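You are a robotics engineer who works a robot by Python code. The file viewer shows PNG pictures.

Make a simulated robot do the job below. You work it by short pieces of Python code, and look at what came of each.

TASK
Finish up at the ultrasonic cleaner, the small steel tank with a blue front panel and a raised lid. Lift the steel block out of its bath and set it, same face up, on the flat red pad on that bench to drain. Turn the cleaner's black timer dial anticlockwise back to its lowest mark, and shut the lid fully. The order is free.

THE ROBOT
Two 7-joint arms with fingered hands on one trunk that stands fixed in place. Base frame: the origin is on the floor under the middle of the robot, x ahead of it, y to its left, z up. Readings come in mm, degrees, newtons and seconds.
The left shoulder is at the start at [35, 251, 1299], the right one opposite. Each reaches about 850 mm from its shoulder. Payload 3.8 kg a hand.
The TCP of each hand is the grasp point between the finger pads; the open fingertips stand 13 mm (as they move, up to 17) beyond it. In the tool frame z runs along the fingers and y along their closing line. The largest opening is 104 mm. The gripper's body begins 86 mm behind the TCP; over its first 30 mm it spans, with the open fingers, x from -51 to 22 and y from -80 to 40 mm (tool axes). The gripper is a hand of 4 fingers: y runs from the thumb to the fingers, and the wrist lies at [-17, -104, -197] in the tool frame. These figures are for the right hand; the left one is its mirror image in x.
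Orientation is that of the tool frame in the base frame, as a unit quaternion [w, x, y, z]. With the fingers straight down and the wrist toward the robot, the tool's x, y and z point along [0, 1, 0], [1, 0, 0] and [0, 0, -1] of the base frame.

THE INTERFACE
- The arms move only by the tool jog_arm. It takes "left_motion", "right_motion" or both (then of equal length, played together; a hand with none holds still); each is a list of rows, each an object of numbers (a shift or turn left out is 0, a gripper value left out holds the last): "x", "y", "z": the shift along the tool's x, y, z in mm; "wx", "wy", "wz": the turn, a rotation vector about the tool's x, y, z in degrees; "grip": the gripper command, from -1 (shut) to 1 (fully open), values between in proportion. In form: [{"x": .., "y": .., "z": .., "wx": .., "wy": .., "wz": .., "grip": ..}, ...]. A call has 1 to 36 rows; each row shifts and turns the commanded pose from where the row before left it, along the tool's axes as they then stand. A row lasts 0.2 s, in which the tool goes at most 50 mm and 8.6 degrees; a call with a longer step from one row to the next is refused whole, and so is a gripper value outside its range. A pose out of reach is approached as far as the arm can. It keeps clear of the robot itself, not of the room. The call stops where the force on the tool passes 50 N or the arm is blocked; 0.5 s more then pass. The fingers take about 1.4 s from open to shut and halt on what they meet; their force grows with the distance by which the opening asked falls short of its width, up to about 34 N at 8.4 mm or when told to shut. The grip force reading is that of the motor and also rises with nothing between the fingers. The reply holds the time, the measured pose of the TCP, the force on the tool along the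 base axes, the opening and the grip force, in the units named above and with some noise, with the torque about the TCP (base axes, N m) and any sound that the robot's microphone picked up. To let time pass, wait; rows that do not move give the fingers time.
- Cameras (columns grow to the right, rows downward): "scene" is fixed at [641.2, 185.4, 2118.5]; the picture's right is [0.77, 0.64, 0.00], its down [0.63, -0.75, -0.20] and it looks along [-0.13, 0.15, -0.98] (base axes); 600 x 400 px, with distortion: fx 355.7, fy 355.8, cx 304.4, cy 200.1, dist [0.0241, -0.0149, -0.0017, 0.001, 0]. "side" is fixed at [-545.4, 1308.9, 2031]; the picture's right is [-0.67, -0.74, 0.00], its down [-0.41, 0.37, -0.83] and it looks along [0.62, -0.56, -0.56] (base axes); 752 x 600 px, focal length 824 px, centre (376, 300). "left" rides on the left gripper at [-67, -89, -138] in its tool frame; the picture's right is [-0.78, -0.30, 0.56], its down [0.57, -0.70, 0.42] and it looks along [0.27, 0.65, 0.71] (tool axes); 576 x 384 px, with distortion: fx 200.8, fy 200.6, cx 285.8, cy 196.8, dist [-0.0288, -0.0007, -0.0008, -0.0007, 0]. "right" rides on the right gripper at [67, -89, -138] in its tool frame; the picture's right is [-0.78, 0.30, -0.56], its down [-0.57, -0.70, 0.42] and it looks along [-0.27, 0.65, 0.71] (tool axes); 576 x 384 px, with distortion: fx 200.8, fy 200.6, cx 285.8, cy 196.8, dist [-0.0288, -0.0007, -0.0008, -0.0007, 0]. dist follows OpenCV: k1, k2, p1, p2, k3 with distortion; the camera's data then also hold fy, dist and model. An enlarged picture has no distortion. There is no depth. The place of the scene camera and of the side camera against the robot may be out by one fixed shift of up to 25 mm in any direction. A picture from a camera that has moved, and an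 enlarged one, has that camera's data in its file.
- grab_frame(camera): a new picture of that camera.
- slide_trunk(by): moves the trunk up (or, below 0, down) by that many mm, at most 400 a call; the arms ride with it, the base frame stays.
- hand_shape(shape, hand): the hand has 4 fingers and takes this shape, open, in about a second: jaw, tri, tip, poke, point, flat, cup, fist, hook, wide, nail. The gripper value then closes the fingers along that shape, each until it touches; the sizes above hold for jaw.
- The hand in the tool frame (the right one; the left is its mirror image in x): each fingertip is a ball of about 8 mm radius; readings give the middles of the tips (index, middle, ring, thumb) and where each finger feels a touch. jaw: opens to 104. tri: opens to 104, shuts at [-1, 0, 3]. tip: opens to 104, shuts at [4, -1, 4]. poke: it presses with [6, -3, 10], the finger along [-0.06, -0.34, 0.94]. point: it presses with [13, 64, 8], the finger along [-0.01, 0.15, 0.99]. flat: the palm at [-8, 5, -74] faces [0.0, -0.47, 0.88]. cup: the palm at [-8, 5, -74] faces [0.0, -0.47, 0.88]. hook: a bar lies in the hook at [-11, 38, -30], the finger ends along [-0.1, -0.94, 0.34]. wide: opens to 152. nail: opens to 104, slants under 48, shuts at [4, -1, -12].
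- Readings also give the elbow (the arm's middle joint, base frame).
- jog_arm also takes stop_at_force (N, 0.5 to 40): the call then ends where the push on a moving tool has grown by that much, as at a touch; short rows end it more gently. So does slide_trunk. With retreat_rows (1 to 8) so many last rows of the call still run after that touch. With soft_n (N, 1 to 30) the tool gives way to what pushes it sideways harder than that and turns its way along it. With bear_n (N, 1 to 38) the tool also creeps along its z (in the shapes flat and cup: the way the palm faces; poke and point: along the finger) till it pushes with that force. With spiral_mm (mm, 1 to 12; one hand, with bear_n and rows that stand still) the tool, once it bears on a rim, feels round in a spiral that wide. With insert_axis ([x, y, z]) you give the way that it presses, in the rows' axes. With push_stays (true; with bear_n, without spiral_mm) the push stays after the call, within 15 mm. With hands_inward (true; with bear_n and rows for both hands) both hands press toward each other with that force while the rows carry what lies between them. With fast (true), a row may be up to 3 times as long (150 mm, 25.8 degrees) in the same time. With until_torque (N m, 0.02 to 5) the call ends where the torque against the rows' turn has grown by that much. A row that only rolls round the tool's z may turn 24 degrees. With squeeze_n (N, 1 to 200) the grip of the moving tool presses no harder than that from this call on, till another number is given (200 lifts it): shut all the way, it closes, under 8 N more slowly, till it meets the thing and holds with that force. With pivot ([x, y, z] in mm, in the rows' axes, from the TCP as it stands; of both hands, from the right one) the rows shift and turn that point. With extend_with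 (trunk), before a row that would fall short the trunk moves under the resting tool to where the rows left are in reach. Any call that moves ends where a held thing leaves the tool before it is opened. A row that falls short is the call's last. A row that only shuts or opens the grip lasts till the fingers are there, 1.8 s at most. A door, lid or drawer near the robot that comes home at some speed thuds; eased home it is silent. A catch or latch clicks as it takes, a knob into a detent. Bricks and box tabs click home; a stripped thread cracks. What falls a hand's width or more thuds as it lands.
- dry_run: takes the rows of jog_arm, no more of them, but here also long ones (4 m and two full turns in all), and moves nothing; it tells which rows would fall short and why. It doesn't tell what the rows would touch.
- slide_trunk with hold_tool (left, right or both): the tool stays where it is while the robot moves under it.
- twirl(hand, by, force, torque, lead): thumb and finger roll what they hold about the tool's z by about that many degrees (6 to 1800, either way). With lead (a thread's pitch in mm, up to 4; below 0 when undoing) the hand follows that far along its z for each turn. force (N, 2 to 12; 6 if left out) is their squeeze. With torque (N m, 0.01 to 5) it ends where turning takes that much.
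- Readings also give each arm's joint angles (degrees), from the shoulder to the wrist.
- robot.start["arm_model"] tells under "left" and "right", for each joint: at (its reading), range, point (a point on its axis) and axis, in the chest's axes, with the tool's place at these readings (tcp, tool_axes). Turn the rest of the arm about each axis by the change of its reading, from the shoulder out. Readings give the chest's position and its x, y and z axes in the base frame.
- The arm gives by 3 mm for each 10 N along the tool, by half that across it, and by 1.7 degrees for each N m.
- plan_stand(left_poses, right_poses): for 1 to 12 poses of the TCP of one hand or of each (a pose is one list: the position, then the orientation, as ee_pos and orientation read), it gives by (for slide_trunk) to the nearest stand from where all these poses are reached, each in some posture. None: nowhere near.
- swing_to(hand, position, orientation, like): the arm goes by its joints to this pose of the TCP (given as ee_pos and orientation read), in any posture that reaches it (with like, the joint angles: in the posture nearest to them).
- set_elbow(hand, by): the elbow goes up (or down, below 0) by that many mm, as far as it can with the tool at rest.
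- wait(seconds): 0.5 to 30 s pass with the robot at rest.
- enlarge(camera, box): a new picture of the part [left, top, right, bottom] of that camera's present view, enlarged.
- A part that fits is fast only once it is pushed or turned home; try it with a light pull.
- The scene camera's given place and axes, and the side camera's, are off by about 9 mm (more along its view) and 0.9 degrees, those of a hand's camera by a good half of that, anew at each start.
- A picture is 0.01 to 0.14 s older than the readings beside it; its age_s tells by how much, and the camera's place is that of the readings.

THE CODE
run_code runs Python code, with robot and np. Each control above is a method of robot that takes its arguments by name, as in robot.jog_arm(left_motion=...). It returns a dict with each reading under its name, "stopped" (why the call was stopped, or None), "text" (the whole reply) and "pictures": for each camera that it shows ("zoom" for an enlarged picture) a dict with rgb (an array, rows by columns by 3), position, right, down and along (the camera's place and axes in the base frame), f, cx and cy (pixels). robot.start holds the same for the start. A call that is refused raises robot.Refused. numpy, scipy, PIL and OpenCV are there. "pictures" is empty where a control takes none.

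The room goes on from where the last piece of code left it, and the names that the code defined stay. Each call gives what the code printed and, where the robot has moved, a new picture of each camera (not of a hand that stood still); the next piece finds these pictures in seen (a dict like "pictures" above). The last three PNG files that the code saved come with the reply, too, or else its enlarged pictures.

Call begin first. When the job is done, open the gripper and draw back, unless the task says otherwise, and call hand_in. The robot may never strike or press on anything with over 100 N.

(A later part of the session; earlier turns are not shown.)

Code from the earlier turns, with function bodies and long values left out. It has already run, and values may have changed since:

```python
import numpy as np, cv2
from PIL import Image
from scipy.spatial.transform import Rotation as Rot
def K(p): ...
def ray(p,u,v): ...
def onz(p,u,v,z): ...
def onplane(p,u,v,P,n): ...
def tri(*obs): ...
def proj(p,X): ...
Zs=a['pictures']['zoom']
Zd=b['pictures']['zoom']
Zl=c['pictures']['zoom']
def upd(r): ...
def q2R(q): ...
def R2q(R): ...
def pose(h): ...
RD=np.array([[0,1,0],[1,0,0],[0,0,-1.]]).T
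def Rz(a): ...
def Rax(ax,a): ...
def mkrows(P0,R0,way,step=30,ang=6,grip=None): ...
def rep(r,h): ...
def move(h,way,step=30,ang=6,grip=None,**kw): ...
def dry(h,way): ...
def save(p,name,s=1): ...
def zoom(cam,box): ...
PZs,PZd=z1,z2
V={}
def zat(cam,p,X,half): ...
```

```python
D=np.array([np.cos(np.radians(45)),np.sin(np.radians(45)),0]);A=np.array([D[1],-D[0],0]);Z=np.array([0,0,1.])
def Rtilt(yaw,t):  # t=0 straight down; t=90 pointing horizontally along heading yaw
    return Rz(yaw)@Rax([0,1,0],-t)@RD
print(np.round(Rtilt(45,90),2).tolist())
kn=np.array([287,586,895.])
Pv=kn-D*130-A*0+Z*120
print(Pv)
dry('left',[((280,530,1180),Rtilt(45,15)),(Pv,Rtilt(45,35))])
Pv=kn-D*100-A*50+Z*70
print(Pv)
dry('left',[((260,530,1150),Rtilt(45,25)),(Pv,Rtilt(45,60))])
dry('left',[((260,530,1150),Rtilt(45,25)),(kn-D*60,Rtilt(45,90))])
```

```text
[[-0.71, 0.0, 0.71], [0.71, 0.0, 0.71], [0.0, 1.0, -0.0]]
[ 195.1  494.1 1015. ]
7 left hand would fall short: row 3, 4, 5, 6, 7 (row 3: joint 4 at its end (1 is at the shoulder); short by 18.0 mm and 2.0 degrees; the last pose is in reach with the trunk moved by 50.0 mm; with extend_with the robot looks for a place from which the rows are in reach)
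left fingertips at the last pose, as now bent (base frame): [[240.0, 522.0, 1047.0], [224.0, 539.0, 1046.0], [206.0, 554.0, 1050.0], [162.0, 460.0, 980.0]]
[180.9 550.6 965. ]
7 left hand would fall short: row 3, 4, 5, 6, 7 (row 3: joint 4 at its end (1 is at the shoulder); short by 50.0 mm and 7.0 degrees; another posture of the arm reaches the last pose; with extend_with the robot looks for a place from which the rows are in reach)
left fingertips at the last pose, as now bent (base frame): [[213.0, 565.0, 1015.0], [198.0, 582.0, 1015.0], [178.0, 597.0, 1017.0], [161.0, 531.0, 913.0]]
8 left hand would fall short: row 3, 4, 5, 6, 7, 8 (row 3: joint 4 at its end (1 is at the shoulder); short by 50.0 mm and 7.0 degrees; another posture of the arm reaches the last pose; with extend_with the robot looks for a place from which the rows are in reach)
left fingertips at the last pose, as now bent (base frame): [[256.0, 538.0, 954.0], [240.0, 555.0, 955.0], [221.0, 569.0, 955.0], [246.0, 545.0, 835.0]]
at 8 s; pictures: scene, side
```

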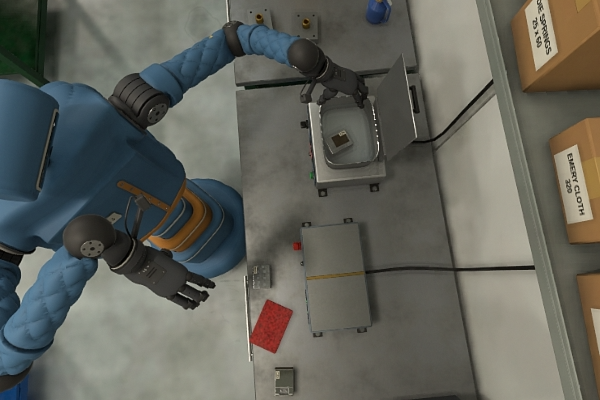

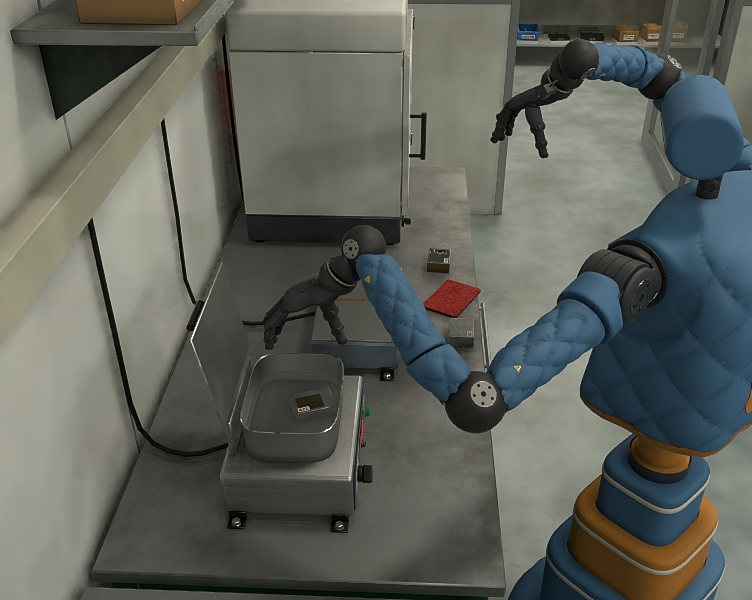

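```python
from scipy.optimize import least_squares
# observations: name -> list of (cam, pic, u, v)
def o(cam,p,u,v,s=1): return (cam,p,(u+0.5)/s-0.5,(v+0.5)/s-0.5)
L,SC,SD='left','scene','side'
OB={
'P1':[o(L,V['b_z1'],230,167),o(L,V['c_z1'],481,272,2),o(SC,V['s_blk'],632,368,2),o(SD,V['d_blk'],531,378,1.5)],
'P2':[o(L,V['b_z1'],302,158),o(L,V['c_z1'],680,384,2),o(SC,V['s_blk'],540,413,2),o(SD,V['d_blk'],688,344,1.5)],
'P3':[o(L,V['b_z1'],325,219),o(L,V['c_z1'],585,538,2),o(SC,V['s_blk'],499,342,2),o(SD,V['d_blk'],723,423,1.5),o(L,Zl,353,196)],
'B1':[o(L,V['b_z1'],216,149),o(L,V['c_z1'],487,213,2),o(SC,V['s_blk'],659,386,2),o(SD,V['d_blk'],499,355,1.5)],
'B2':[o(L,V['b_z1'],331,133),o(L,V['c_z1'],822,388,2),o(SC,V['s_blk'],511,461,2),o(SD,V['d_blk'],748,302,1.5),o(L,Zl,368,146)],
'B3':[o(L,V['b_z1'],367,225),o(L,V['c_z1'],680,638,2),o(SC,V['s_blk'],452,354,2),o(SD,V['d_blk'],803,422,1.5)],
'B4':[o(L,V['b_z1'],241,234),o(L,V['c_z1'],360,414,2),o(SC,V['s_blk'],599,282,2),o(SD,V['d_blk'],545,478,1.5)],
'sb_back':[o(L,V['a_z1'],212,69),o(L,V['b_z2'],235,413,2),o(L,V['c_z2'],550,257,2)],
'sb_front':[o(L,V['a_z1'],362,90),o(L,V['b_z2'],778,410,2),o(SD,Zd,571,250),o(SD,PZd,85,581)],
'st_back':[o(L,V['a_z1'],171,12),o(L,V['b_z2'],153,277,2),o(L,V['c_z2'],606,22,2),o(SD,Zd,417,180)],
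'cb_front':[o(L,V['a_z1'],248,186),o(SC,V['s_blk'],440,746,2),o(L,Zl,447,92)],
'cb_back':[o(SC,V['s_blk'],814,710,2),o(L,Zl,329,59)],
'pad1':[o(SC,PZs,267,130),o(SD,PZd,363,346),o(L,V['a_z2'],277,250)],
'pad2':[o(SC,PZs,335,160),o(SD,PZd,221,302),o(L,V['a_z2'],189,231)],
'pad3':[o(SC,PZs,288,274),o(SD,PZd,329,197),o(L,V['a_z2'],288,135)],
'pad4':[o(SC,PZs,218,241),o(SD,PZd,461,237),o(L,V['a_z2'],394,143)],
'lidn':[o(SC,Zs,386,30),o(SD,Zd,179,180),o(L,Zl,31,243),o(L,V['b'],219,351)],
'lidf':[o(SC,V['s_blk'],1116,340,2),o(SD,Zd,240,24),o(L,V['c'],296,25),o(L,V['a'],311,300,2)],
'B22lab':[o(SC,PZs,234,53),o(SD,PZd,415,413),o(L,V['a_z2'],306,314)],
'C23lab':[o(SC,PZs,292,328),o(SD,PZd,320,123),o(L,V['a_z2'],294,82)],
}
CAL={c:np.zeros(6) for c in ['left','right','scene','side']}
def fix(cam,p,x=None):
    x=CAL[cam] if x is None else x
    Rc=np.c_[p['right'],p['down'],p['along']]
    Rn=Rc@Rot.from_rotvec(np.radians(x[3:])).as_matrix()
    q=dict(p);q['position']=np.array(p['position'])+Rc@x[:3]
    q['right'],q['down'],q['along']=Rn.T
    return q
def BA(verbose=True):
    names=list(OB);cams=list(CAL)
    X0=np.array([tri(*[(p,u,v) for c,p,u,v in OB[n]])[0] for n in names])
    def res(x):
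        cs={c:x[6*i:6*i+6] for i,c in enumerate(cams)};X=x[24:].reshape(-1,3);out=[]
        for n,P in zip(names,X):
            for c,p,u,v in OB[n]:
                q=fix(c,p,cs[c]);dist=np.linalg.norm(P-q['position'])
                sg=np.hypot(1.0,p['f']*(0.7 if c in('left','right') else 0.2)/dist)
                out+=list((proj(q,P)[0]-[u,v])/sg)
        for c in cams:
            s=(4,0.4) if c in('left','right') else (15,0.7)
            out+=list(cs[c][:3]/s[0])+list(cs[c][3:]/s[1])
        return np.array(out)
    s=least_squares(res,np.r_[np.zeros(24),X0.ravel()],loss='soft_l1')
    for i,c in enumerate(cams): CAL[c]=s.x[6*i:6*i+6]
    PT=dict(zip(names,s.x[24:].reshape(-1,3)))
    if verbose:
        print('rms',np.sqrt(np.mean(s.fun**2)))
        cov=np.linalg.inv(s.jac.T@s.jac);sd=np.sqrt(np.diag(cov))
        for i,c in enumerate(cams): print(c,np.round(CAL[c],2).tolist(),np.round(sd[6*i:6*i+6],2).tolist())
        for j,n in enumerate(names): print(n,PT[n],'sd',sd[24+3*j:27+3*j],'res',[round(float(np.linalg.norm(proj(fix(c,p),PT[n])[0]-[u,v])),1) for c,p,u,v in OB[n]])
    return PT
PT=BA()
```

```text
rms 0.5936956150940489
left [1.92, -1.39, 0.32, 0.17, 0.32, 0.74] [2.56, 2.2, 3.07, 0.17, 0.17, 0.17]
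right [0.0, 0.0, 0.0, 0.0, -0.0, 0.0] [4.0, 4.0, 4.0, 0.4, 0.4, 0.4]
scene [-11.22, -1.56, -3.44, 0.63, -0.22, 0.8] [7.67, 7.12, 5.02, 0.32, 0.36, 0.18]
side [-4.2, -1.3, -7.04, 0.14, 0.03, 0.27] [6.32, 7.23, 6.5, 0.22, 0.2, 0.22]
P1 [463.8 613.8 989.5] sd [0.8 1.  4.4] res [0.1, 0.7, 0.4, 0.1]
P2 [444.  569.  989.5] sd [0.8 0.9 4.4] res [0.3, 0.3, 0.1, 0.0]
P3 [408.  584.6 990.3] sd [0.8 1.  4.3] res [0.4, 0.6, 0.6, 0.3, 0.3]
B1 [479.  614.3 989.4] sd [0.9 1.  4.4] res [0.8, 0.7, 0.1, 0.2]
B2 [447.4 542.7 989. ] sd [0.8 0.9 4.4] res [1.0, 1.3, 0.8, 0.1, 0.6]
B3 [393.7 565.8 988.7] sd [0.9 1.  4.4] res [2.0, 2.8, 0.6, 0.1]
B4 [425.5 637.9 989.2] sd [0.8 1.  4.4] res [0.7, 0.4, 0.2, 0.4]
sb_back [627.4 423.4 853.6] sd [1.8 1.1 5.2] res [1.1, 0.6, 0.4]
sb_front [520.5 316.  850.8] sd [1.5 1.3 4.6] res [1.1, 0.9, 0.7, 0.3]
st_back [656.1 422.8 928.6] sd [1.8 1.1 4.9] res [1.1, 0.4, 0.1, 2.2]
cb_front [491.8 444.4 850. ] sd [1.4 1.3 5.3] res [0.4, 0.2, 0.6]
cb_back [627.7 578.6 852.5] sd [1.8 2.5 7.2] res [0.2, 0.5]
pad1 [574.7  30.5 850.7] sd [2.5 2.1 5.1] res [2.0, 3.7, 1.2]
pad2 [668.9  58.6 849.6] sd [2.4 2.  5.2] res [0.5, 0.3, 1.3]
pad3 [711.1 -85.8 847.7] sd [2.8 2.5 5.5] res [0.4, 0.2, 0.4]
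pad4 [ 616.6 -111.4  849.2] sd [2.6 2.6 5.4] res [0.1, 0.8, 0.7]
lidn [ 455.8  814.  1236.2] sd [1.6 1.5 4.3] res [0.3, 0.4, 0.6, 1.7]
lidf [ 631.1  639.2 1234.8] sd [1.8 1.4 4.3] res [0.3, 0.3, 0.5, 0.9]
B22lab [482.3  81.8 873.7] sd [1.9 1.8 5. ] res [0.5, 0.6, 0.4]
C23lab [ 755.6 -123.6  870.7] sd [3.  2.6 5.6] res [1.9, 1.4, 0.6]
at 8 s; pictures: none, as the robot has not moved
```

```python
def T(*obs): 
    return tri(*[(fix(c,p),u,v) for c,p,u,v in obs])
dv=PT['sb_back']-PT['sb_front'];print(np.degrees(np.arctan2(dv[1],dv[0])))
dv=PT['cb_back']-PT['cb_front'];print(np.degrees(np.arctan2(dv[1],dv[0])))
dv=PT['lidn']-PT['lidf'];print(np.degrees(np.arctan2(dv[1],dv[0]))-90)
def B(X): return np.array([np.dot(X,A),np.dot(X,D),X[2]])
def W(a,d,z): return a*A+d*D+z*Z
for n in PT: print(n,B(PT[n]))
# rim corner vertices
X,e=T(o(SD,V['d_blk'],758,572,1.5),o(L,V['c_z3'],85,196,2));print('rim',B(X),e)
X,e=T(o(SD,V['d_blk'],842,160,1.5),o(L,V['c_z1'],1084,302,2),o(SC,V['s_blk'],480,513,2));print('rim',B(X),e)
X,e=T(o(SD,V['d_blk'],822,125,1.5),o(L,V['c_z1'],1065,208,2),o(SC,V['s_blk'],513,530,2));print('rim',B(X),e)
X,e=T(o(SD,V['d_blk'],882,887,1.5),o(L,V['c_z3'],88,522,2),o(SC,V['s_blk'],342,93,2));print('body corner',B(X),e)
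X,e=T(o(SD,V['d_blk'],950,236,1.5),o(L,V['c_z2'],560,728,2),o(SC,V['s_blk'],405,660,2));print('body corner',B(X),e)
def ortho(cam,p,z,a0,a1,d0,d1,s=3):
    q=fix(cam,p)
    aa,dd=np.meshgrid(np.arange(a0,a1,1/s),np.arange(d1,d0,-1/s))
    X=aa[...,None]*A+dd[...,None]*D+z*Z
    uv=proj(q,X.reshape(-1,3)).reshape(aa.shape+(2,)).astype(np.float32)
    im=cv2.remap(np.array(p['rgb']).astype(np.uint8),uv[...,0],uv[...,1],cv2.INTER_CUBIC)
    im=np.clip(im*1.4,0,255).astype(np.uint8)
    for a_ in range(int(np.ceil(a0/20)*20),int(a1),20):
        x=int((a_-a0)*s);cv2.line(im,(x,0),(x,8),(255,255,0),1);cv2.putText(im,str(a_),(x-14,20),0,0.35,(255,255,0))
    for d_ in range(int(np.ceil(d0/20)*20),int(d1),20):
        y=int((d1-d_)*s);cv2.line(im,(0,y),(8,y),(255,255,0),1);cv2.putText(im,str(d_),(10,y+4),0,0.35,(255,255,0))
    return im
```

```text
45.13964983249148
44.63341124496788
45.089256008235566
P1 [-106.   762.   989.5]
P2 [-88.4 716.3 989.5]
P3 [-124.9  701.9  990.3]
B1 [-95.7 773.1 989.4]
B2 [-67.3 700.1 989. ]
B3 [-121.7  678.5  988.7]
B4 [-150.1  751.9  989.2]
sb_back [144.2 743.  853.6]
sb_front [144.6 591.5 850.8]
st_back [165.  762.9 928.6]
cb_front [ 33.5 662.  850. ]
cb_back [ 34.7 853.  852.5]
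pad1 [384.8 427.9 850.7]
pad2 [431.5 514.4 849.6]
pad3 [563.5 442.1 847.7]
pad4 [514.8 357.2 849.2]
lidn [-253.3  897.8 1236.2]
lidf [  -5.7  898.2 1234.8]
B22lab [283.2 398.9 873.7]
C23lab [621.7 446.9 870.7]
rim [-221.8  678.  1020.4] [3.4 3.4]
rim [ -31.   678.3 1019.7] [5.6 4.8 2.6]
rim [ -20.9  689.1 1025.3] [9.3 5.6 4.1]
body corner [-276.   643.8  955. ] [0.3 0.4 0.3]
body corner [ 12.6 643.7 951.4] [0.6 1.3 0.9]
at 8 s; pictures: none, as the robot has not moved
```

```python
ims=[ortho(c,p,1021,-300,40,620,880,2) for c,p in [(SC,V['s_blk']),(SD,V['d_blk']),(L,V['b']),(L,V['c'])]]
for im in ims:
    pts=np.array([[(B(PT[n])[0]+300)*2,(880-B(PT[n])[1])*2] for n in ['B1','B2','B3','B4']]).astype(np.int32)
    cv2.polylines(im,[pts],True,(0,255,0),1)
Image.fromarray(np.vstack([np.hstack(ims[:2]),np.hstack(ims[2:])])).save('1.png')
q=fix(SD,V['d_blk'])
# bottom of block under B4
for z in (975,970,965,960,955): print(z,(proj(q,[PT['B4'][0],PT['B4'][1],z])[0]+0.5)*1.5)
z=zoom('side',[283,380,343,428]);V['d_blk2']=z
im=np.clip((np.array(z['rgb']).astype(float)-50)*3.5,0,255).astype(np.uint8)
q=fix(SD,z)
for n in ('B1','B4','B3'):
  for zz in (989,980,970,960,950):
    u,v=proj(q,[PT[n][0],PT[n][1],zz])[0];cv2.circle(im,(int(round(u)),int(round(v))),2,(255,0,0),-1)
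Image.fromarray(im).save('2.png')
```

```text
975 [548.8 514.6]
970 [549.8 527.3]
965 [550.7 539.9]
960 [551.7 552.5]
955 [552.6 565. ]
at 8 s; pictures: 1.png, 2.png
```

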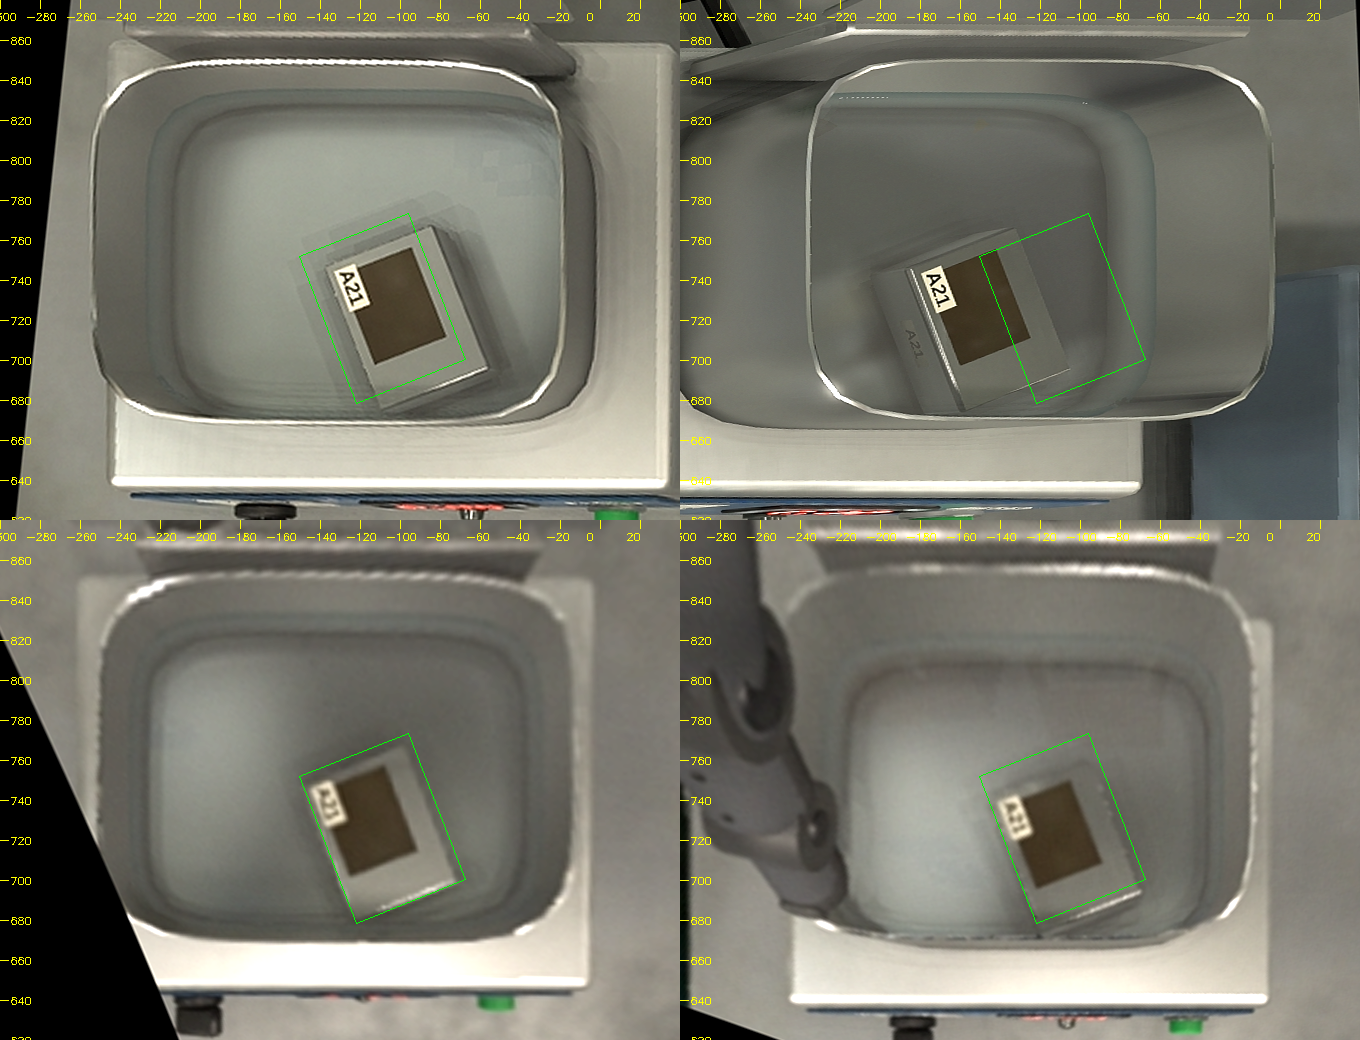

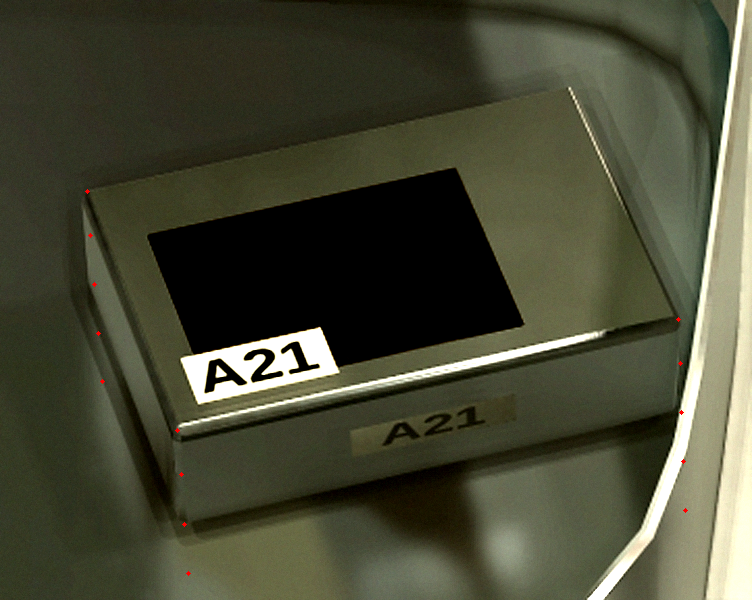

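```python
blk=np.mean([PT[n] for n in ['B1','B2','B3','B4']],0);print(blk)
dv=(PT['B1']-PT['B4'])+(PT['B2']-PT['B3']);yb=np.degrees(np.arctan2(dv[1],dv[0]));print(yb)
pad=np.mean([PT[n] for n in ['pad1','pad2','pad3','pad4']],0);print(pad)
Rg=Rz(yb)@RD
dry('left',[((blk[0],blk[1],1150),Rg),((blk[0],blk[1],978),Rg)])
for yw in (16,-24,-74):
    R=Rz(yw)@RD
    print(yw,robot.plan_stand(left_poses=[[pad[0],pad[1],862]+R2q(R),[pad[0],pad[1],1000]+R2q(R)])['text'])
    print(yw,robot.plan_stand(left_poses=[[pad[0],pad[1],862]+R2q(R),[pad[0],pad[1],1000]+R2q(R),[blk[0],blk[1],978]+R2q(Rg),[blk[0],blk[1],1120]+R2q(Rg)])['text'])
for wdt in (56,70,84):
    r=upd(robot.jog_arm(left_motion=[{'grip':wdt/52-1}]))
    print(r['left_width'],r['left_fingertips'])
```

```text
[436.4 590.2 989.1]
-23.520363644321396
[642.8 -27.1 849.3]
8 every row is in reach
left fingertips at the last pose, as now bent (base frame): [[487.0, 557.0, 975.0], [497.0, 578.0, 974.0], [506.0, 600.0, 978.0], [382.0, 615.0, 978.0]]
16 by: -100.0
16 by: -100.0
-24 by: -100.0
-24 by: -100.0
-74 by: -300.0
-74 by: -300.0
55.4 [[-10.5, 35.2, 4.4], [11.0, 35.4, 3.6], [32.3, 36.5, -0.1], [0.0, -37.5, 3.7]]
69.1 [[-11.1, 41.8, 3.6], [11.9, 42.6, 4.3], [33.3, 42.8, -0.1], [0.1, -42.9, 2.7]]
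83.0 [[-10.9, 48.7, 4.4], [10.8, 49.1, 4.5], [34.0, 49.6, -0.6], [-0.4, -51.5, 2.8]]
at 11 s; pictures: scene, left, side
```

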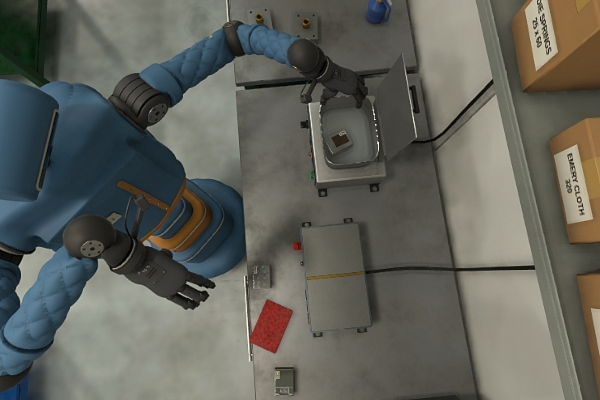

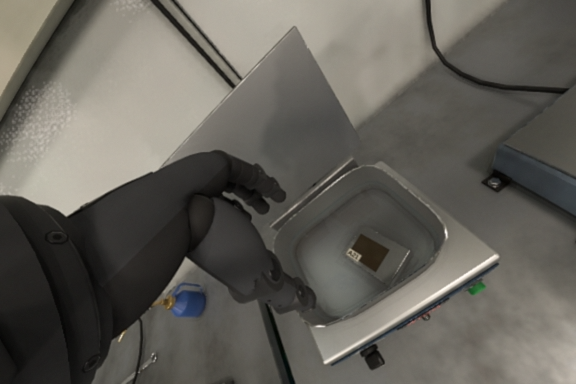

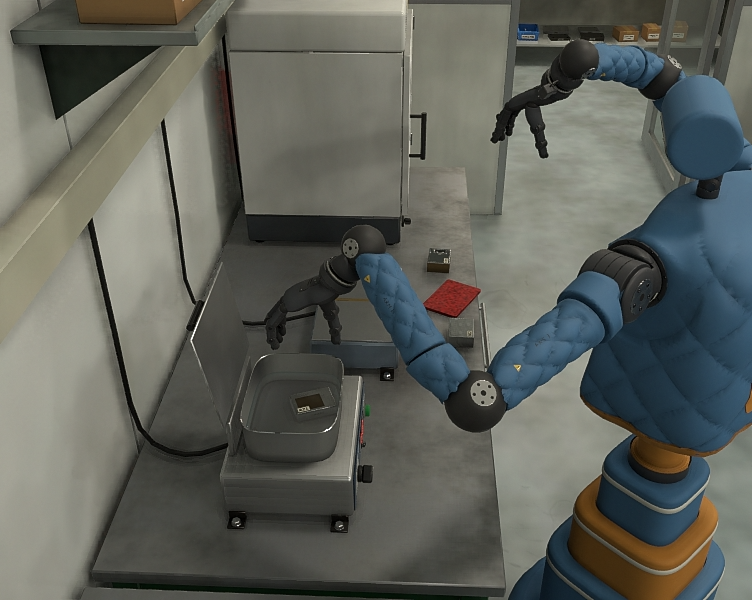

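```python
dry('right',[((380,-300,1330),RD)])
r=move('right',[((380,-300,1330),RD)],step=40)
r=upd(robot.slide_trunk(by=-110,hold_tool='left'));rep(r,'left');rep(r,'right')
G=blk-Rg[:,0]*4
r=move('left',[((G[0],G[1],1160),Rg),((G[0],G[1],1075),Rg)])
V['d']=robot.grab_frame(camera='left')['pictures']['left']
V['d_z1']=zat('left',V['d'],blk,75)
save(V['d_z1'],'1.png',2)
```

```text
6 every row is in reach
right fingertips at the last pose, as now bent (base frame): [[437.0, -289.0, 1328.0], [438.0, -312.0, 1327.0], [438.0, -336.0, 1331.0], [318.0, -301.0, 1330.0]]
stop: None | pos [ 379.  -300.1 1331. ] q [-0.001, 0.707, 0.707, 0.0] F [-0.2, 0.9, 0.6] M [0.03, -0.02, 0.0] w 103.7 gf 0.1
   joints [122.6, 70.2, -74.6, 125.7, -86.4, 98.7, -124.4] elbow [148.2, -542.5, 1374.8] chest [16.2, 0.7, 1301.3]
   >> right joints allow a turn about the tool's z of: [140.0, -40.0]
stop: None | pos [ 400.5  619.3 1181.3] q [0.002, 0.423, 0.906, 0.0] F [-0.3, -0.5, -0.3] M [0.03, 0.01, 0.0] w 83.0 gf 0.1
   joints [3.6, 86.2, 42.8, 100.0, 65.5, -102.8, 36.6] elbow [80.4, 574.4, 1184.6] chest [40.4, 0.4, 1187.4]
stop: None | pos [ 379.1 -298.9 1222. ] q [-0.001, 0.707, 0.707, 0.0] F [-0.1, 0.5, -0.5] M [-0.02, 0.02, 0.0] w 103.7 gf 0.0
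   joints [101.3, 65.4, -41.3, 128.7, -87.8, 113.0, -121.7] elbow [207.8, -536.2, 1222.7] chest [40.4, 0.4, 1187.4]
stop: None | pos [ 435.1  587.4 1077.7] q [-0.003, 0.835, 0.55, -0.002] F [-0.4, 0.7, 1.2] M [-0.01, 0.0, -0.01] w 83.0 gf 0.0
   joints [-0.1, 81.7, 32.2, 86.4, 97.7, -83.4, -28.9] elbow [79.9, 573.7, 1152.1] chest [40.6, 0.6, 1187.3]
   >> left joints allow a turn about the tool's z of: [90.0, -230.0]
at 19 s; pictures: scene, right, left, side, 1.png
```

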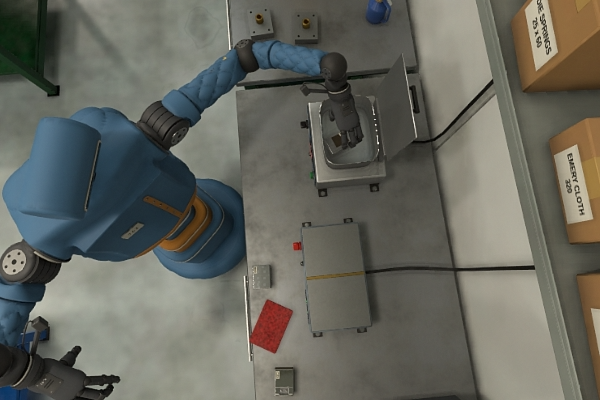

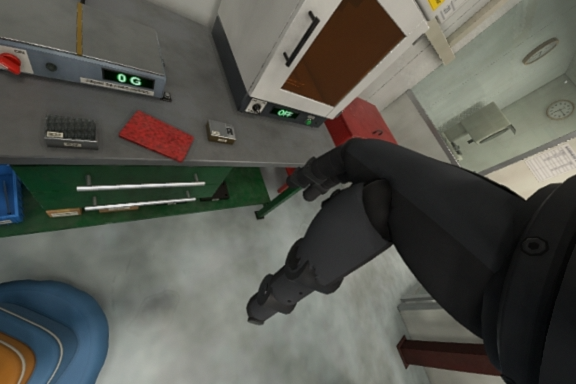

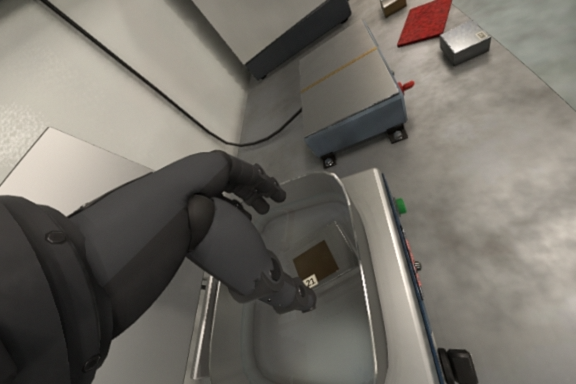

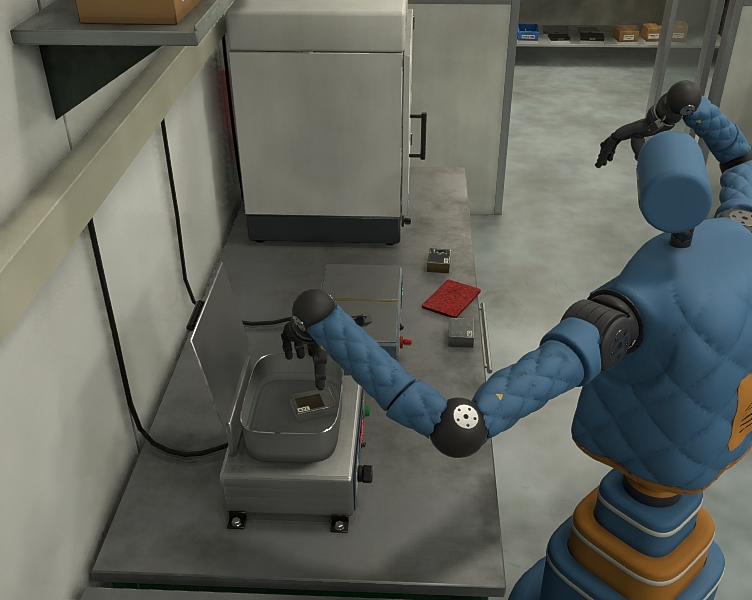

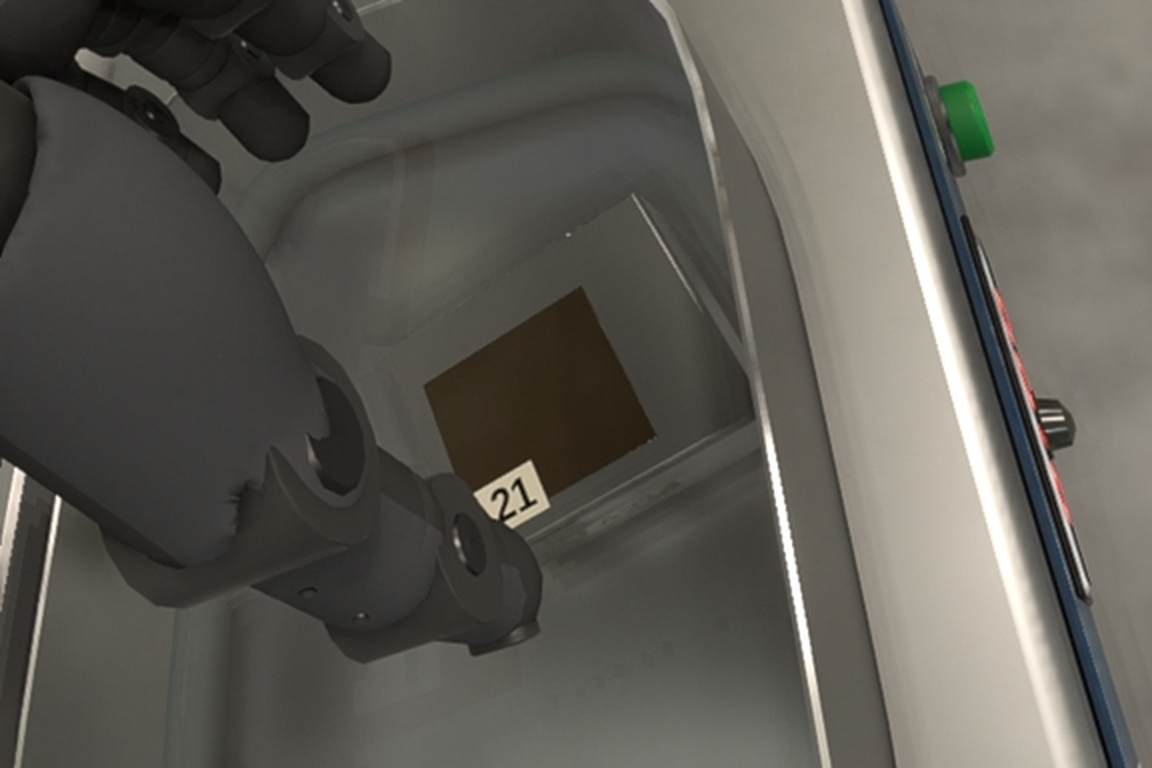

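```python
OB['P1'].append(o(L,V['d_z1'],423,386,2));OB['P2'].append(o(L,V['d_z1'],582,286,2));OB['P3'].append(o(L,V['d_z1'],656,437,2));OB['B2'].append(o(L,V['d_z1'],634,195,2))
PT=BA()
blk=np.mean([PT[n] for n in ['B1','B2','B3','B4']],0);print(blk)
G=blk-Rg[:,0]*4
r=move('left',[((G[0],G[1],1020),Rg)],step=12,stop_at_force=4)
print(r['left_fingertips'])
z=zoom('side',[240,330,380,450])
```

```text
rms 0.5988063627783614
left [4.11, -1.18, -0.98, 0.32, 0.07, 0.64] [2.57, 1.99, 3.14, 0.12, 0.12, 0.12]
right [-0.0, -0.0, -0.0, -0.0, 0.0, -0.0] [4.0, 4.0, 4.0, 0.4, 0.4, 0.4]
scene [-15.9, -2.18, -3.09, 0.57, 0.0, 0.72] [7.43, 7.28, 5.2, 0.32, 0.35, 0.18]
side [-1.13, -0.85, -1.99, 0.21, -0.06, 0.36] [5.94, 6.52, 6.01, 0.18, 0.19, 0.23]
P1 [464.2 612.4 991.6] sd [0.7 0.6 4.6] res [0.2, 0.4, 0.4, 0.3, 1.1]
P2 [444.5 567.6 991.4] sd [0.6 0.6 4.6] res [0.7, 0.4, 0.1, 0.1, 0.9]
P3 [408.6 583.2 992.1] sd [0.6 0.5 4.6] res [0.7, 0.8, 0.7, 0.2, 0.2, 0.9]
B1 [479.2 612.9 991.4] sd [0.7 0.6 4.6] res [0.7, 0.6, 0.1, 0.1]
B2 [447.9 541.5 990.9] sd [0.7 0.6 4.6] res [1.1, 1.4, 0.9, 0.2, 0.5, 0.4]
B3 [394.3 564.4 990.4] sd [0.7 0.6 4.6] res [2.0, 2.6, 0.5, 0.2]
B4 [426.  636.3 991. ] sd [0.6 0.6 4.6] res [0.8, 0.1, 0.1, 0.5]
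sb_back [628.5 423.2 854.4] sd [1.9 1.1 5.4] res [0.8, 1.4, 0.7]
sb_front [521.7 315.2 852.3] sd [1.5 1.1 4.8] res [1.6, 1.2, 0.9, 0.5]
st_back [656.5 422.5 930.2] sd [2.  1.1 5.3] res [1.0, 0.9, 0.6, 2.1]
cb_front [492.7 443.6 851.1] sd [1.3 1.2 5.7] res [0.7, 0.3, 1.1]
cb_back [628.3 577.4 855.8] sd [1.7 2.3 7.3] res [0.3, 0.5]
pad1 [575.6  30.3 852.3] sd [2.4 2.1 5.3] res [2.1, 3.5, 1.1]
pad2 [669.7  58.5 851.4] sd [2.4 2.  5.3] res [0.6, 0.3, 1.3]
pad3 [712.  -85.7 849.5] sd [2.8 2.5 5.5] res [0.4, 0.2, 0.5]
pad4 [ 617.6 -111.2  850.7] sd [2.6 2.6 5.5] res [0.1, 0.8, 0.7]
lidn [ 454.8  811.9 1237.8] sd [1.3 1.2 4.5] res [0.3, 0.3, 0.8, 1.0]
lidf [ 630.2  637.5 1236.4] sd [1.6 1.2 4.5] res [0.4, 0.3, 1.1, 0.9]
B22lab [483.3  81.5 875.1] sd [1.8 1.8 5.2] res [0.5, 0.9, 0.8]
C23lab [ 756.4 -123.4  872.5] sd [3.1 2.7 5.6] res [2.0, 1.4, 0.8]
[436.8 588.8 990.9]
stop: None | pos [ 435.9  584.4 1017.2] q [0.001, 0.835, 0.55, 0.002] F [-0.3, -0.1, -0.5] M [0.01, 0.02, -0.01] w 83.0 gf 0.1
   joints [-2.3, 74.4, 31.6, 89.1, 92.3, -80.0, -30.9] elbow [70.8, 562.6, 1113.2] chest [40.6, 0.5, 1187.3]
   >> left joints allow a turn about the tool's z of: [20.0, -220.0]
[[-10.9, 48.7, 4.4], [11.2, 49.8, 3.5], [34.0, 49.6, -0.6], [-0.4, -51.5, 2.8]]
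at 22 s; pictures: scene, left, side, 051_zoom.png
```

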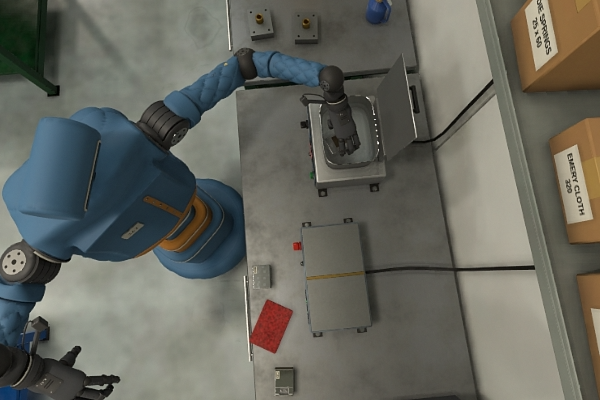

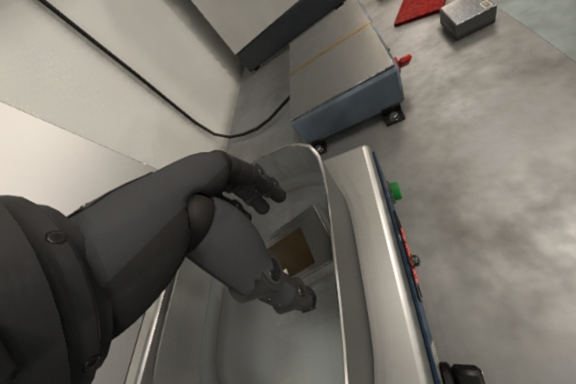

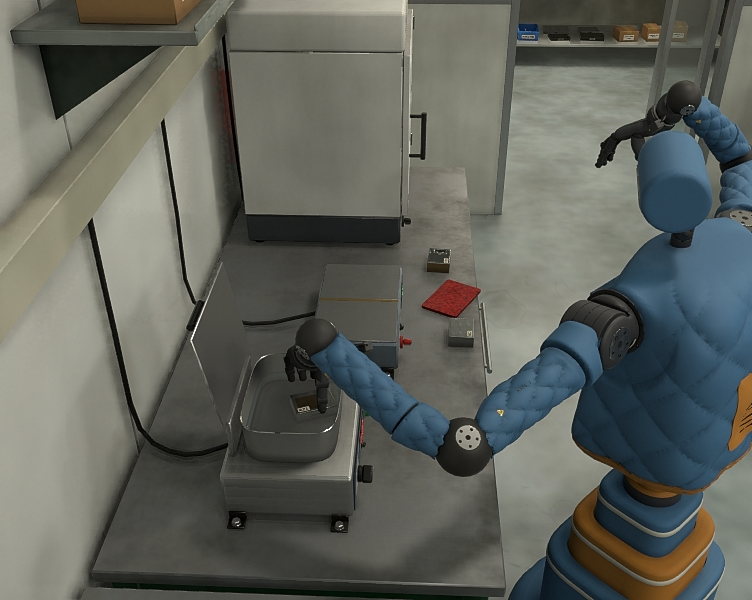

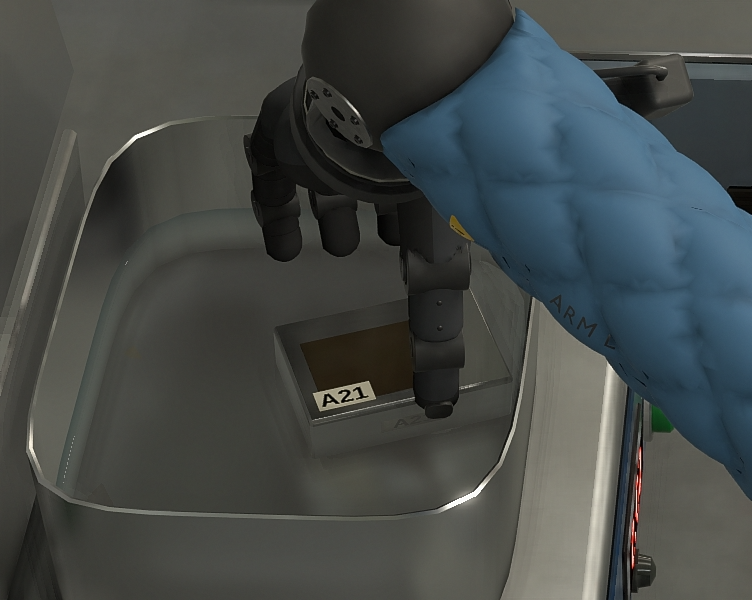

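```python
P,R=pose('left')
q=fix(SD,z)
print('tips predicted in side zoom',proj(q,P+np.array(r['left_fingertips'])@R.T))
G=blk-Rg[:,0]*3
r=move('left',[((G[0],G[1],1005),Rg),((G[0],G[1],968),Rg)],step=2.5,stop_at_force=3)
print(r['text'])
z=zoom('side',[240,330,380,450])
z=zoom('left',[200,150,380,330])
```

```text
tips predicted in side zoom [[393.5 222.2]
 [338.1 230.5]
 [280.9 234.8]
 [437.7 385.4]]
stop: stopped in row 19 (left hand): the force on the tool changed by as much as was asked; the commanded pose now lies on the row's line, as far along as the tool got | pos [434.7 585.7 975.6] q [0.003, 0.837, 0.548, 0.003] F [-0.1, -0.8, 1.2] M [0.01, -0.03, -0.03] w 83.4 gf 0.1
   joints [-4.8, 71.0, 30.6, 89.0, 90.7, -76.5, -33.9] elbow [63.8, 560.8, 1091.6] chest [40.1, 0.7, 1186.3]
   >> left_touch: [-, [9.3, 51.0, 12.8], -, -]
   >> left joints allow a turn about the tool's z of: [70.0, -220.0]
   >> stopped in row 19 (left hand): the force on the tool changed by as much as was asked; the commanded pose now lies on the row's line, as far along as the tool got
t: 26.6
left_ee_pos: [434.7, 585.7, 975.6]
left_orientation: [0.003, 0.837, 0.548, 0.003]
left_ft_force: [-0.1, -0.8, 1.2]
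left_moment: [0.01, -0.03, -0.03]
left_width: 83.4
left_grip_force: 0.1
left_shape: jaw
left_fingertips: [[-10.9, 48.7, 4.4], [11.2, 49.8, 3.5], [34.0, 49.6, -0.6], [-0.4, -51.5, 2.8]]
left_touch: [-, [9.3, 51.0, 12.8], -, -]
left_joint angles: [-4.8, 71.0, 30.6, 89.0, 90.7, -76.5, -33.9]
left_elbow: [63.8, 560.8, 1091.6]
right_ee_pos: [379.3, -299.1, 1221.5]
right_orientation: [-0.001, 0.708, 0.707, -0.001]
right_ft_force: [0.4, 0.6, 0.5]
right_moment: [-0.02, 0.01, 0.0]
right_width: 103.7
right_grip_force: 0.1
right_shape: jaw
right_fingertips: [[11.6, 59.6, 2.9], [-11.3, 59.3, 4.2], [-35.1, 59.7, 0.6], [0.6, -60.7, 0.8]]
right_joint angles: [101.1, 65.0, -40.7, 128.5, -87.8, 113.6, -121.6]
right_elbow: [211.0, -533.6, 1224.2]
left joints allow a turn about the tool's z of: [70.0, -220.0]
trunk travel left (down, up): [-337.0, 419.0]
chest position: [40.1, 0.7, 1186.3]
chest axes: [[0.9946, -0.0001, -0.1034], [0.0, 1.0, -0.0005], [0.1034, 0.0005, 0.9946]]
stopped in row 19 (left hand): the force on the tool changed by as much as was asked; the commanded pose now lies on the row's line, as far along as the tool got
at 27 s; pictures: scene, left, side, 054_zoom.png, 055_zoom.png
```

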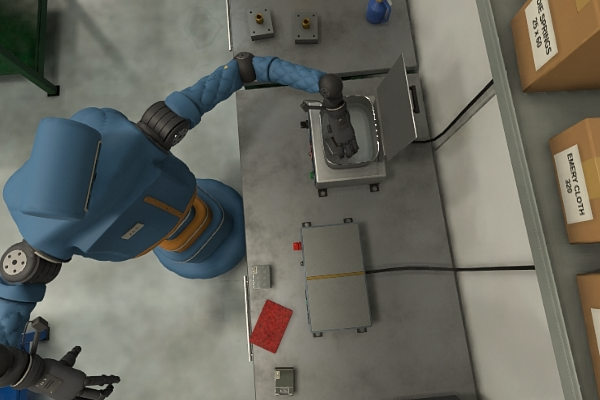

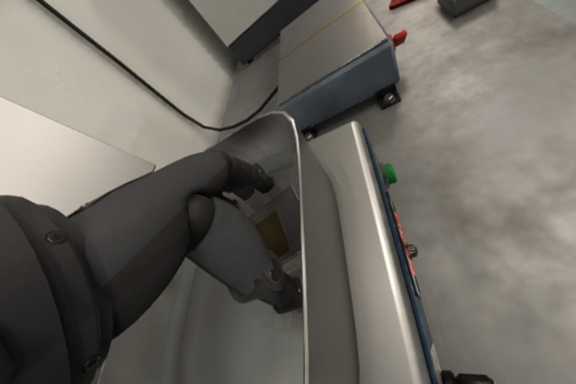

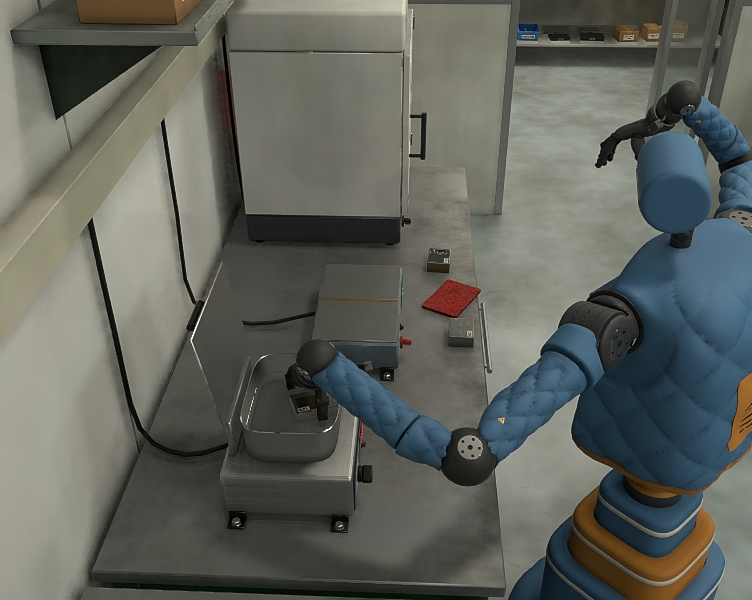

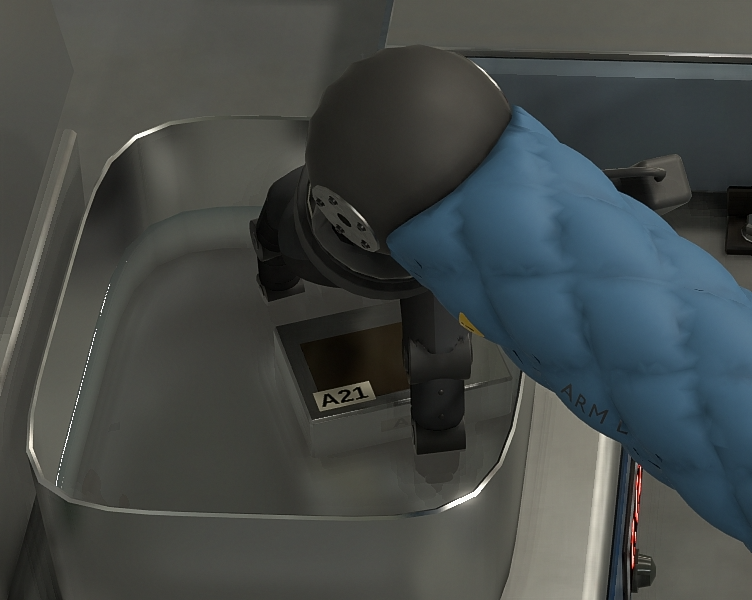

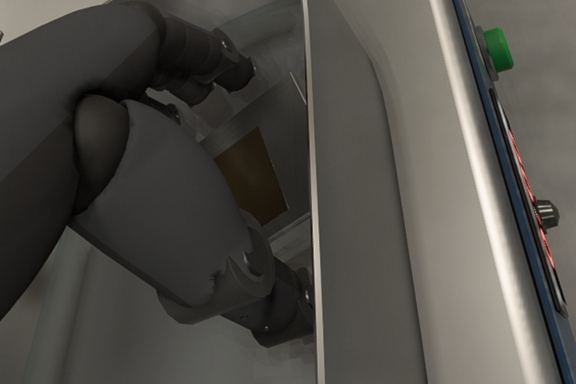

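```python
r=move('left',[((G[0],G[1],980),Rg)],step=2.5)
rows=[{'grip':w/52-1} for w in (76,70,64,60,56,52,46)]+[{'grip':-1},{},{}]
r=upd(robot.jog_arm(left_motion=rows));rep(r,'left');print(r['left_fingertips'])
z=zoom('side',[240,330,380,450])
```

```text
stop: None | pos [436.  585.2 980.6] q [-0.002, 0.837, 0.548, -0.002] F [-0.1, -0.6, 0.5] M [-0.01, -0.03, -0.04] w 84.0 gf 0.1
   joints [-4.0, 72.2, 29.6, 88.5, 91.4, -76.9, -33.4] elbow [71.9, 561.3, 1095.3] chest [40.1, 0.7, 1186.3]
   >> left joints allow a turn about the tool's z of: [70.0, -220.0]
stop: None | pos [436.2 585.  980.7] q [-0.002, 0.837, 0.548, -0.002] F [0.2, -1.3, 0.0] M [0.0, 0.0, 0.01] w 46.2 gf 34.2
   joints [-4.0, 72.2, 29.6, 88.5, 91.3, -76.9, -33.3] elbow [71.9, 561.3, 1095.3] chest [40.2, 0.6, 1186.3]
   >> left_touch: [[-9.9, 30.8, 3.8], [11.0, 30.2, 3.5], [32.9, 30.8, 1.8], [0.4, -28.8, 3.7]]
   >> left joints allow a turn about the tool's z of: [70.0, -220.0]
[[-9.4, 35.6, 3.7], [11.0, 35.1, 4.1], [31.9, 36.1, 0.7], [0.1, -34.4, 3.2]]
at 30 s; pictures: scene, left, side, 059_zoom.png
```

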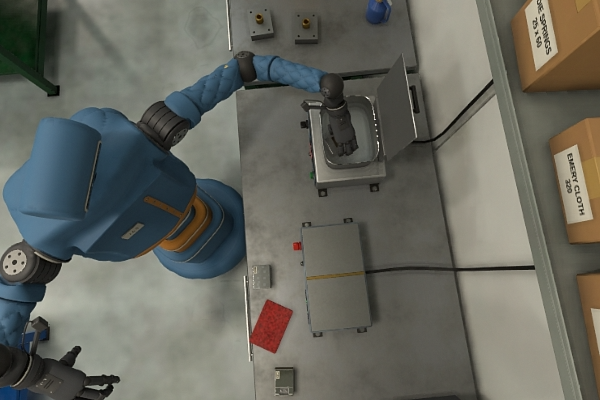

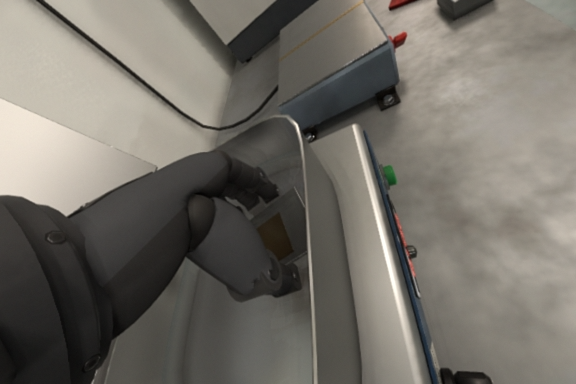

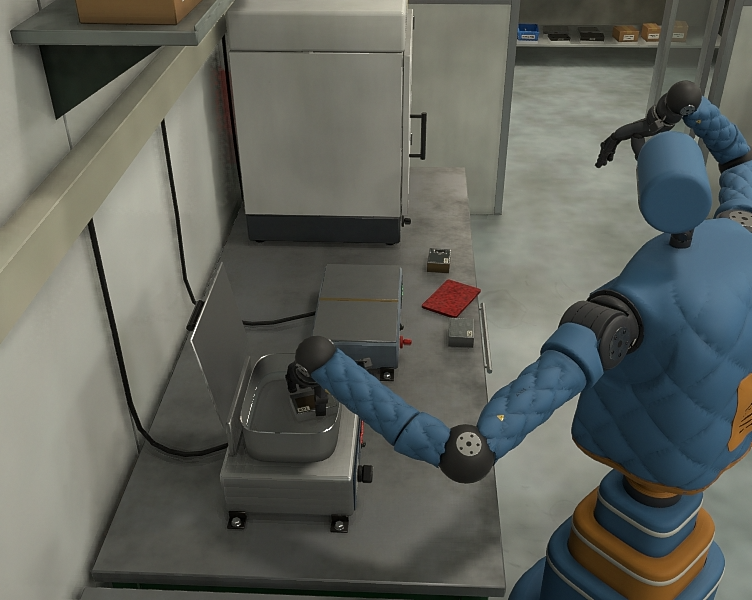

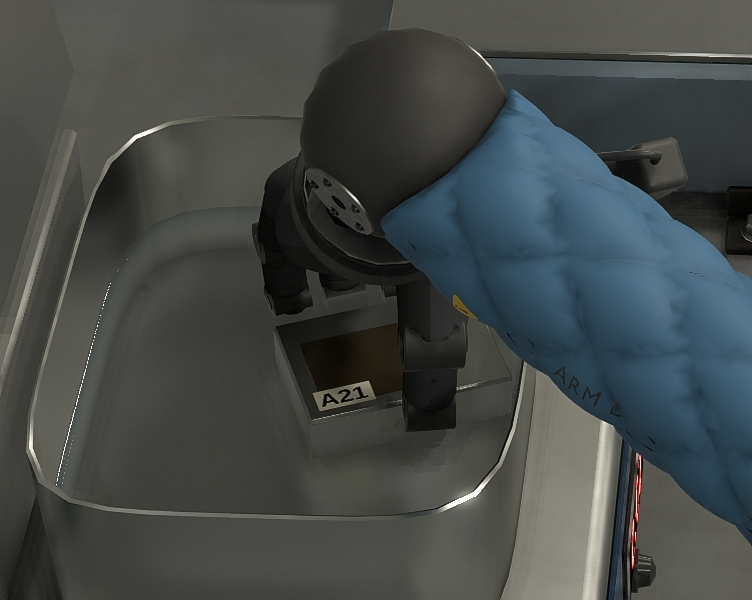

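```python
P,R=pose('left');Pgrasp=P.copy()
r=move('left',[(P+Z*6+D*1,Rg),(P+Z*18+D*8,Rg)],step=2)
r=upd(robot.wait(seconds=1.5));rep(r,'left');print(r['left_fingertips'])
z=zoom('side',[240,330,380,450])
z=zoom('left',[200,150,380,330])
```

```text
stop: None | pos [441.7 591.7 997.8] q [-0.001, 0.837, 0.548, -0.003] F [-0.4, -0.6, -10.9] M [-0.08, 0.01, -0.01] w 45.0 gf 34.6
   joints [-1.4, 75.2, 27.2, 86.3, 93.7, -77.3, -33.5] elbow [74.4, 565.8, 1111.8] chest [42.0, 2.7, 1187.2]
   >> left_touch: [[-10.3, 29.8, 3.8], [11.4, 29.4, 2.9], [32.2, 30.1, 0.6], [-0.2, -30.0, 2.9]]
   >> left joints allow a turn about the tool's z of: [10.0, -220.0]
stop: None | pos [441.8 591.7 997.8] q [-0.001, 0.837, 0.548, -0.003] F [-0.2, -0.1, -11.3] M [-0.05, 0.01, -0.04] w 45.0 gf 34.4
   joints [-1.3, 75.3, 27.2, 86.2, 93.7, -77.3, -33.5] elbow [74.4, 565.8, 1111.8] chest [42.0, 2.7, 1187.2]
   >> left_touch: [[-9.6, 30.1, 4.0], [11.0, 30.2, 3.9], [33.3, 30.4, 1.6], [-0.7, -29.8, 3.0]]
[[-9.4, 35.6, 3.7], [11.0, 35.1, 4.1], [33.2, 36.2, 1.6], [0.1, -34.4, 3.2]]
at 35 s; pictures: scene, left, side, 063_zoom.png, 064_zoom.png
```

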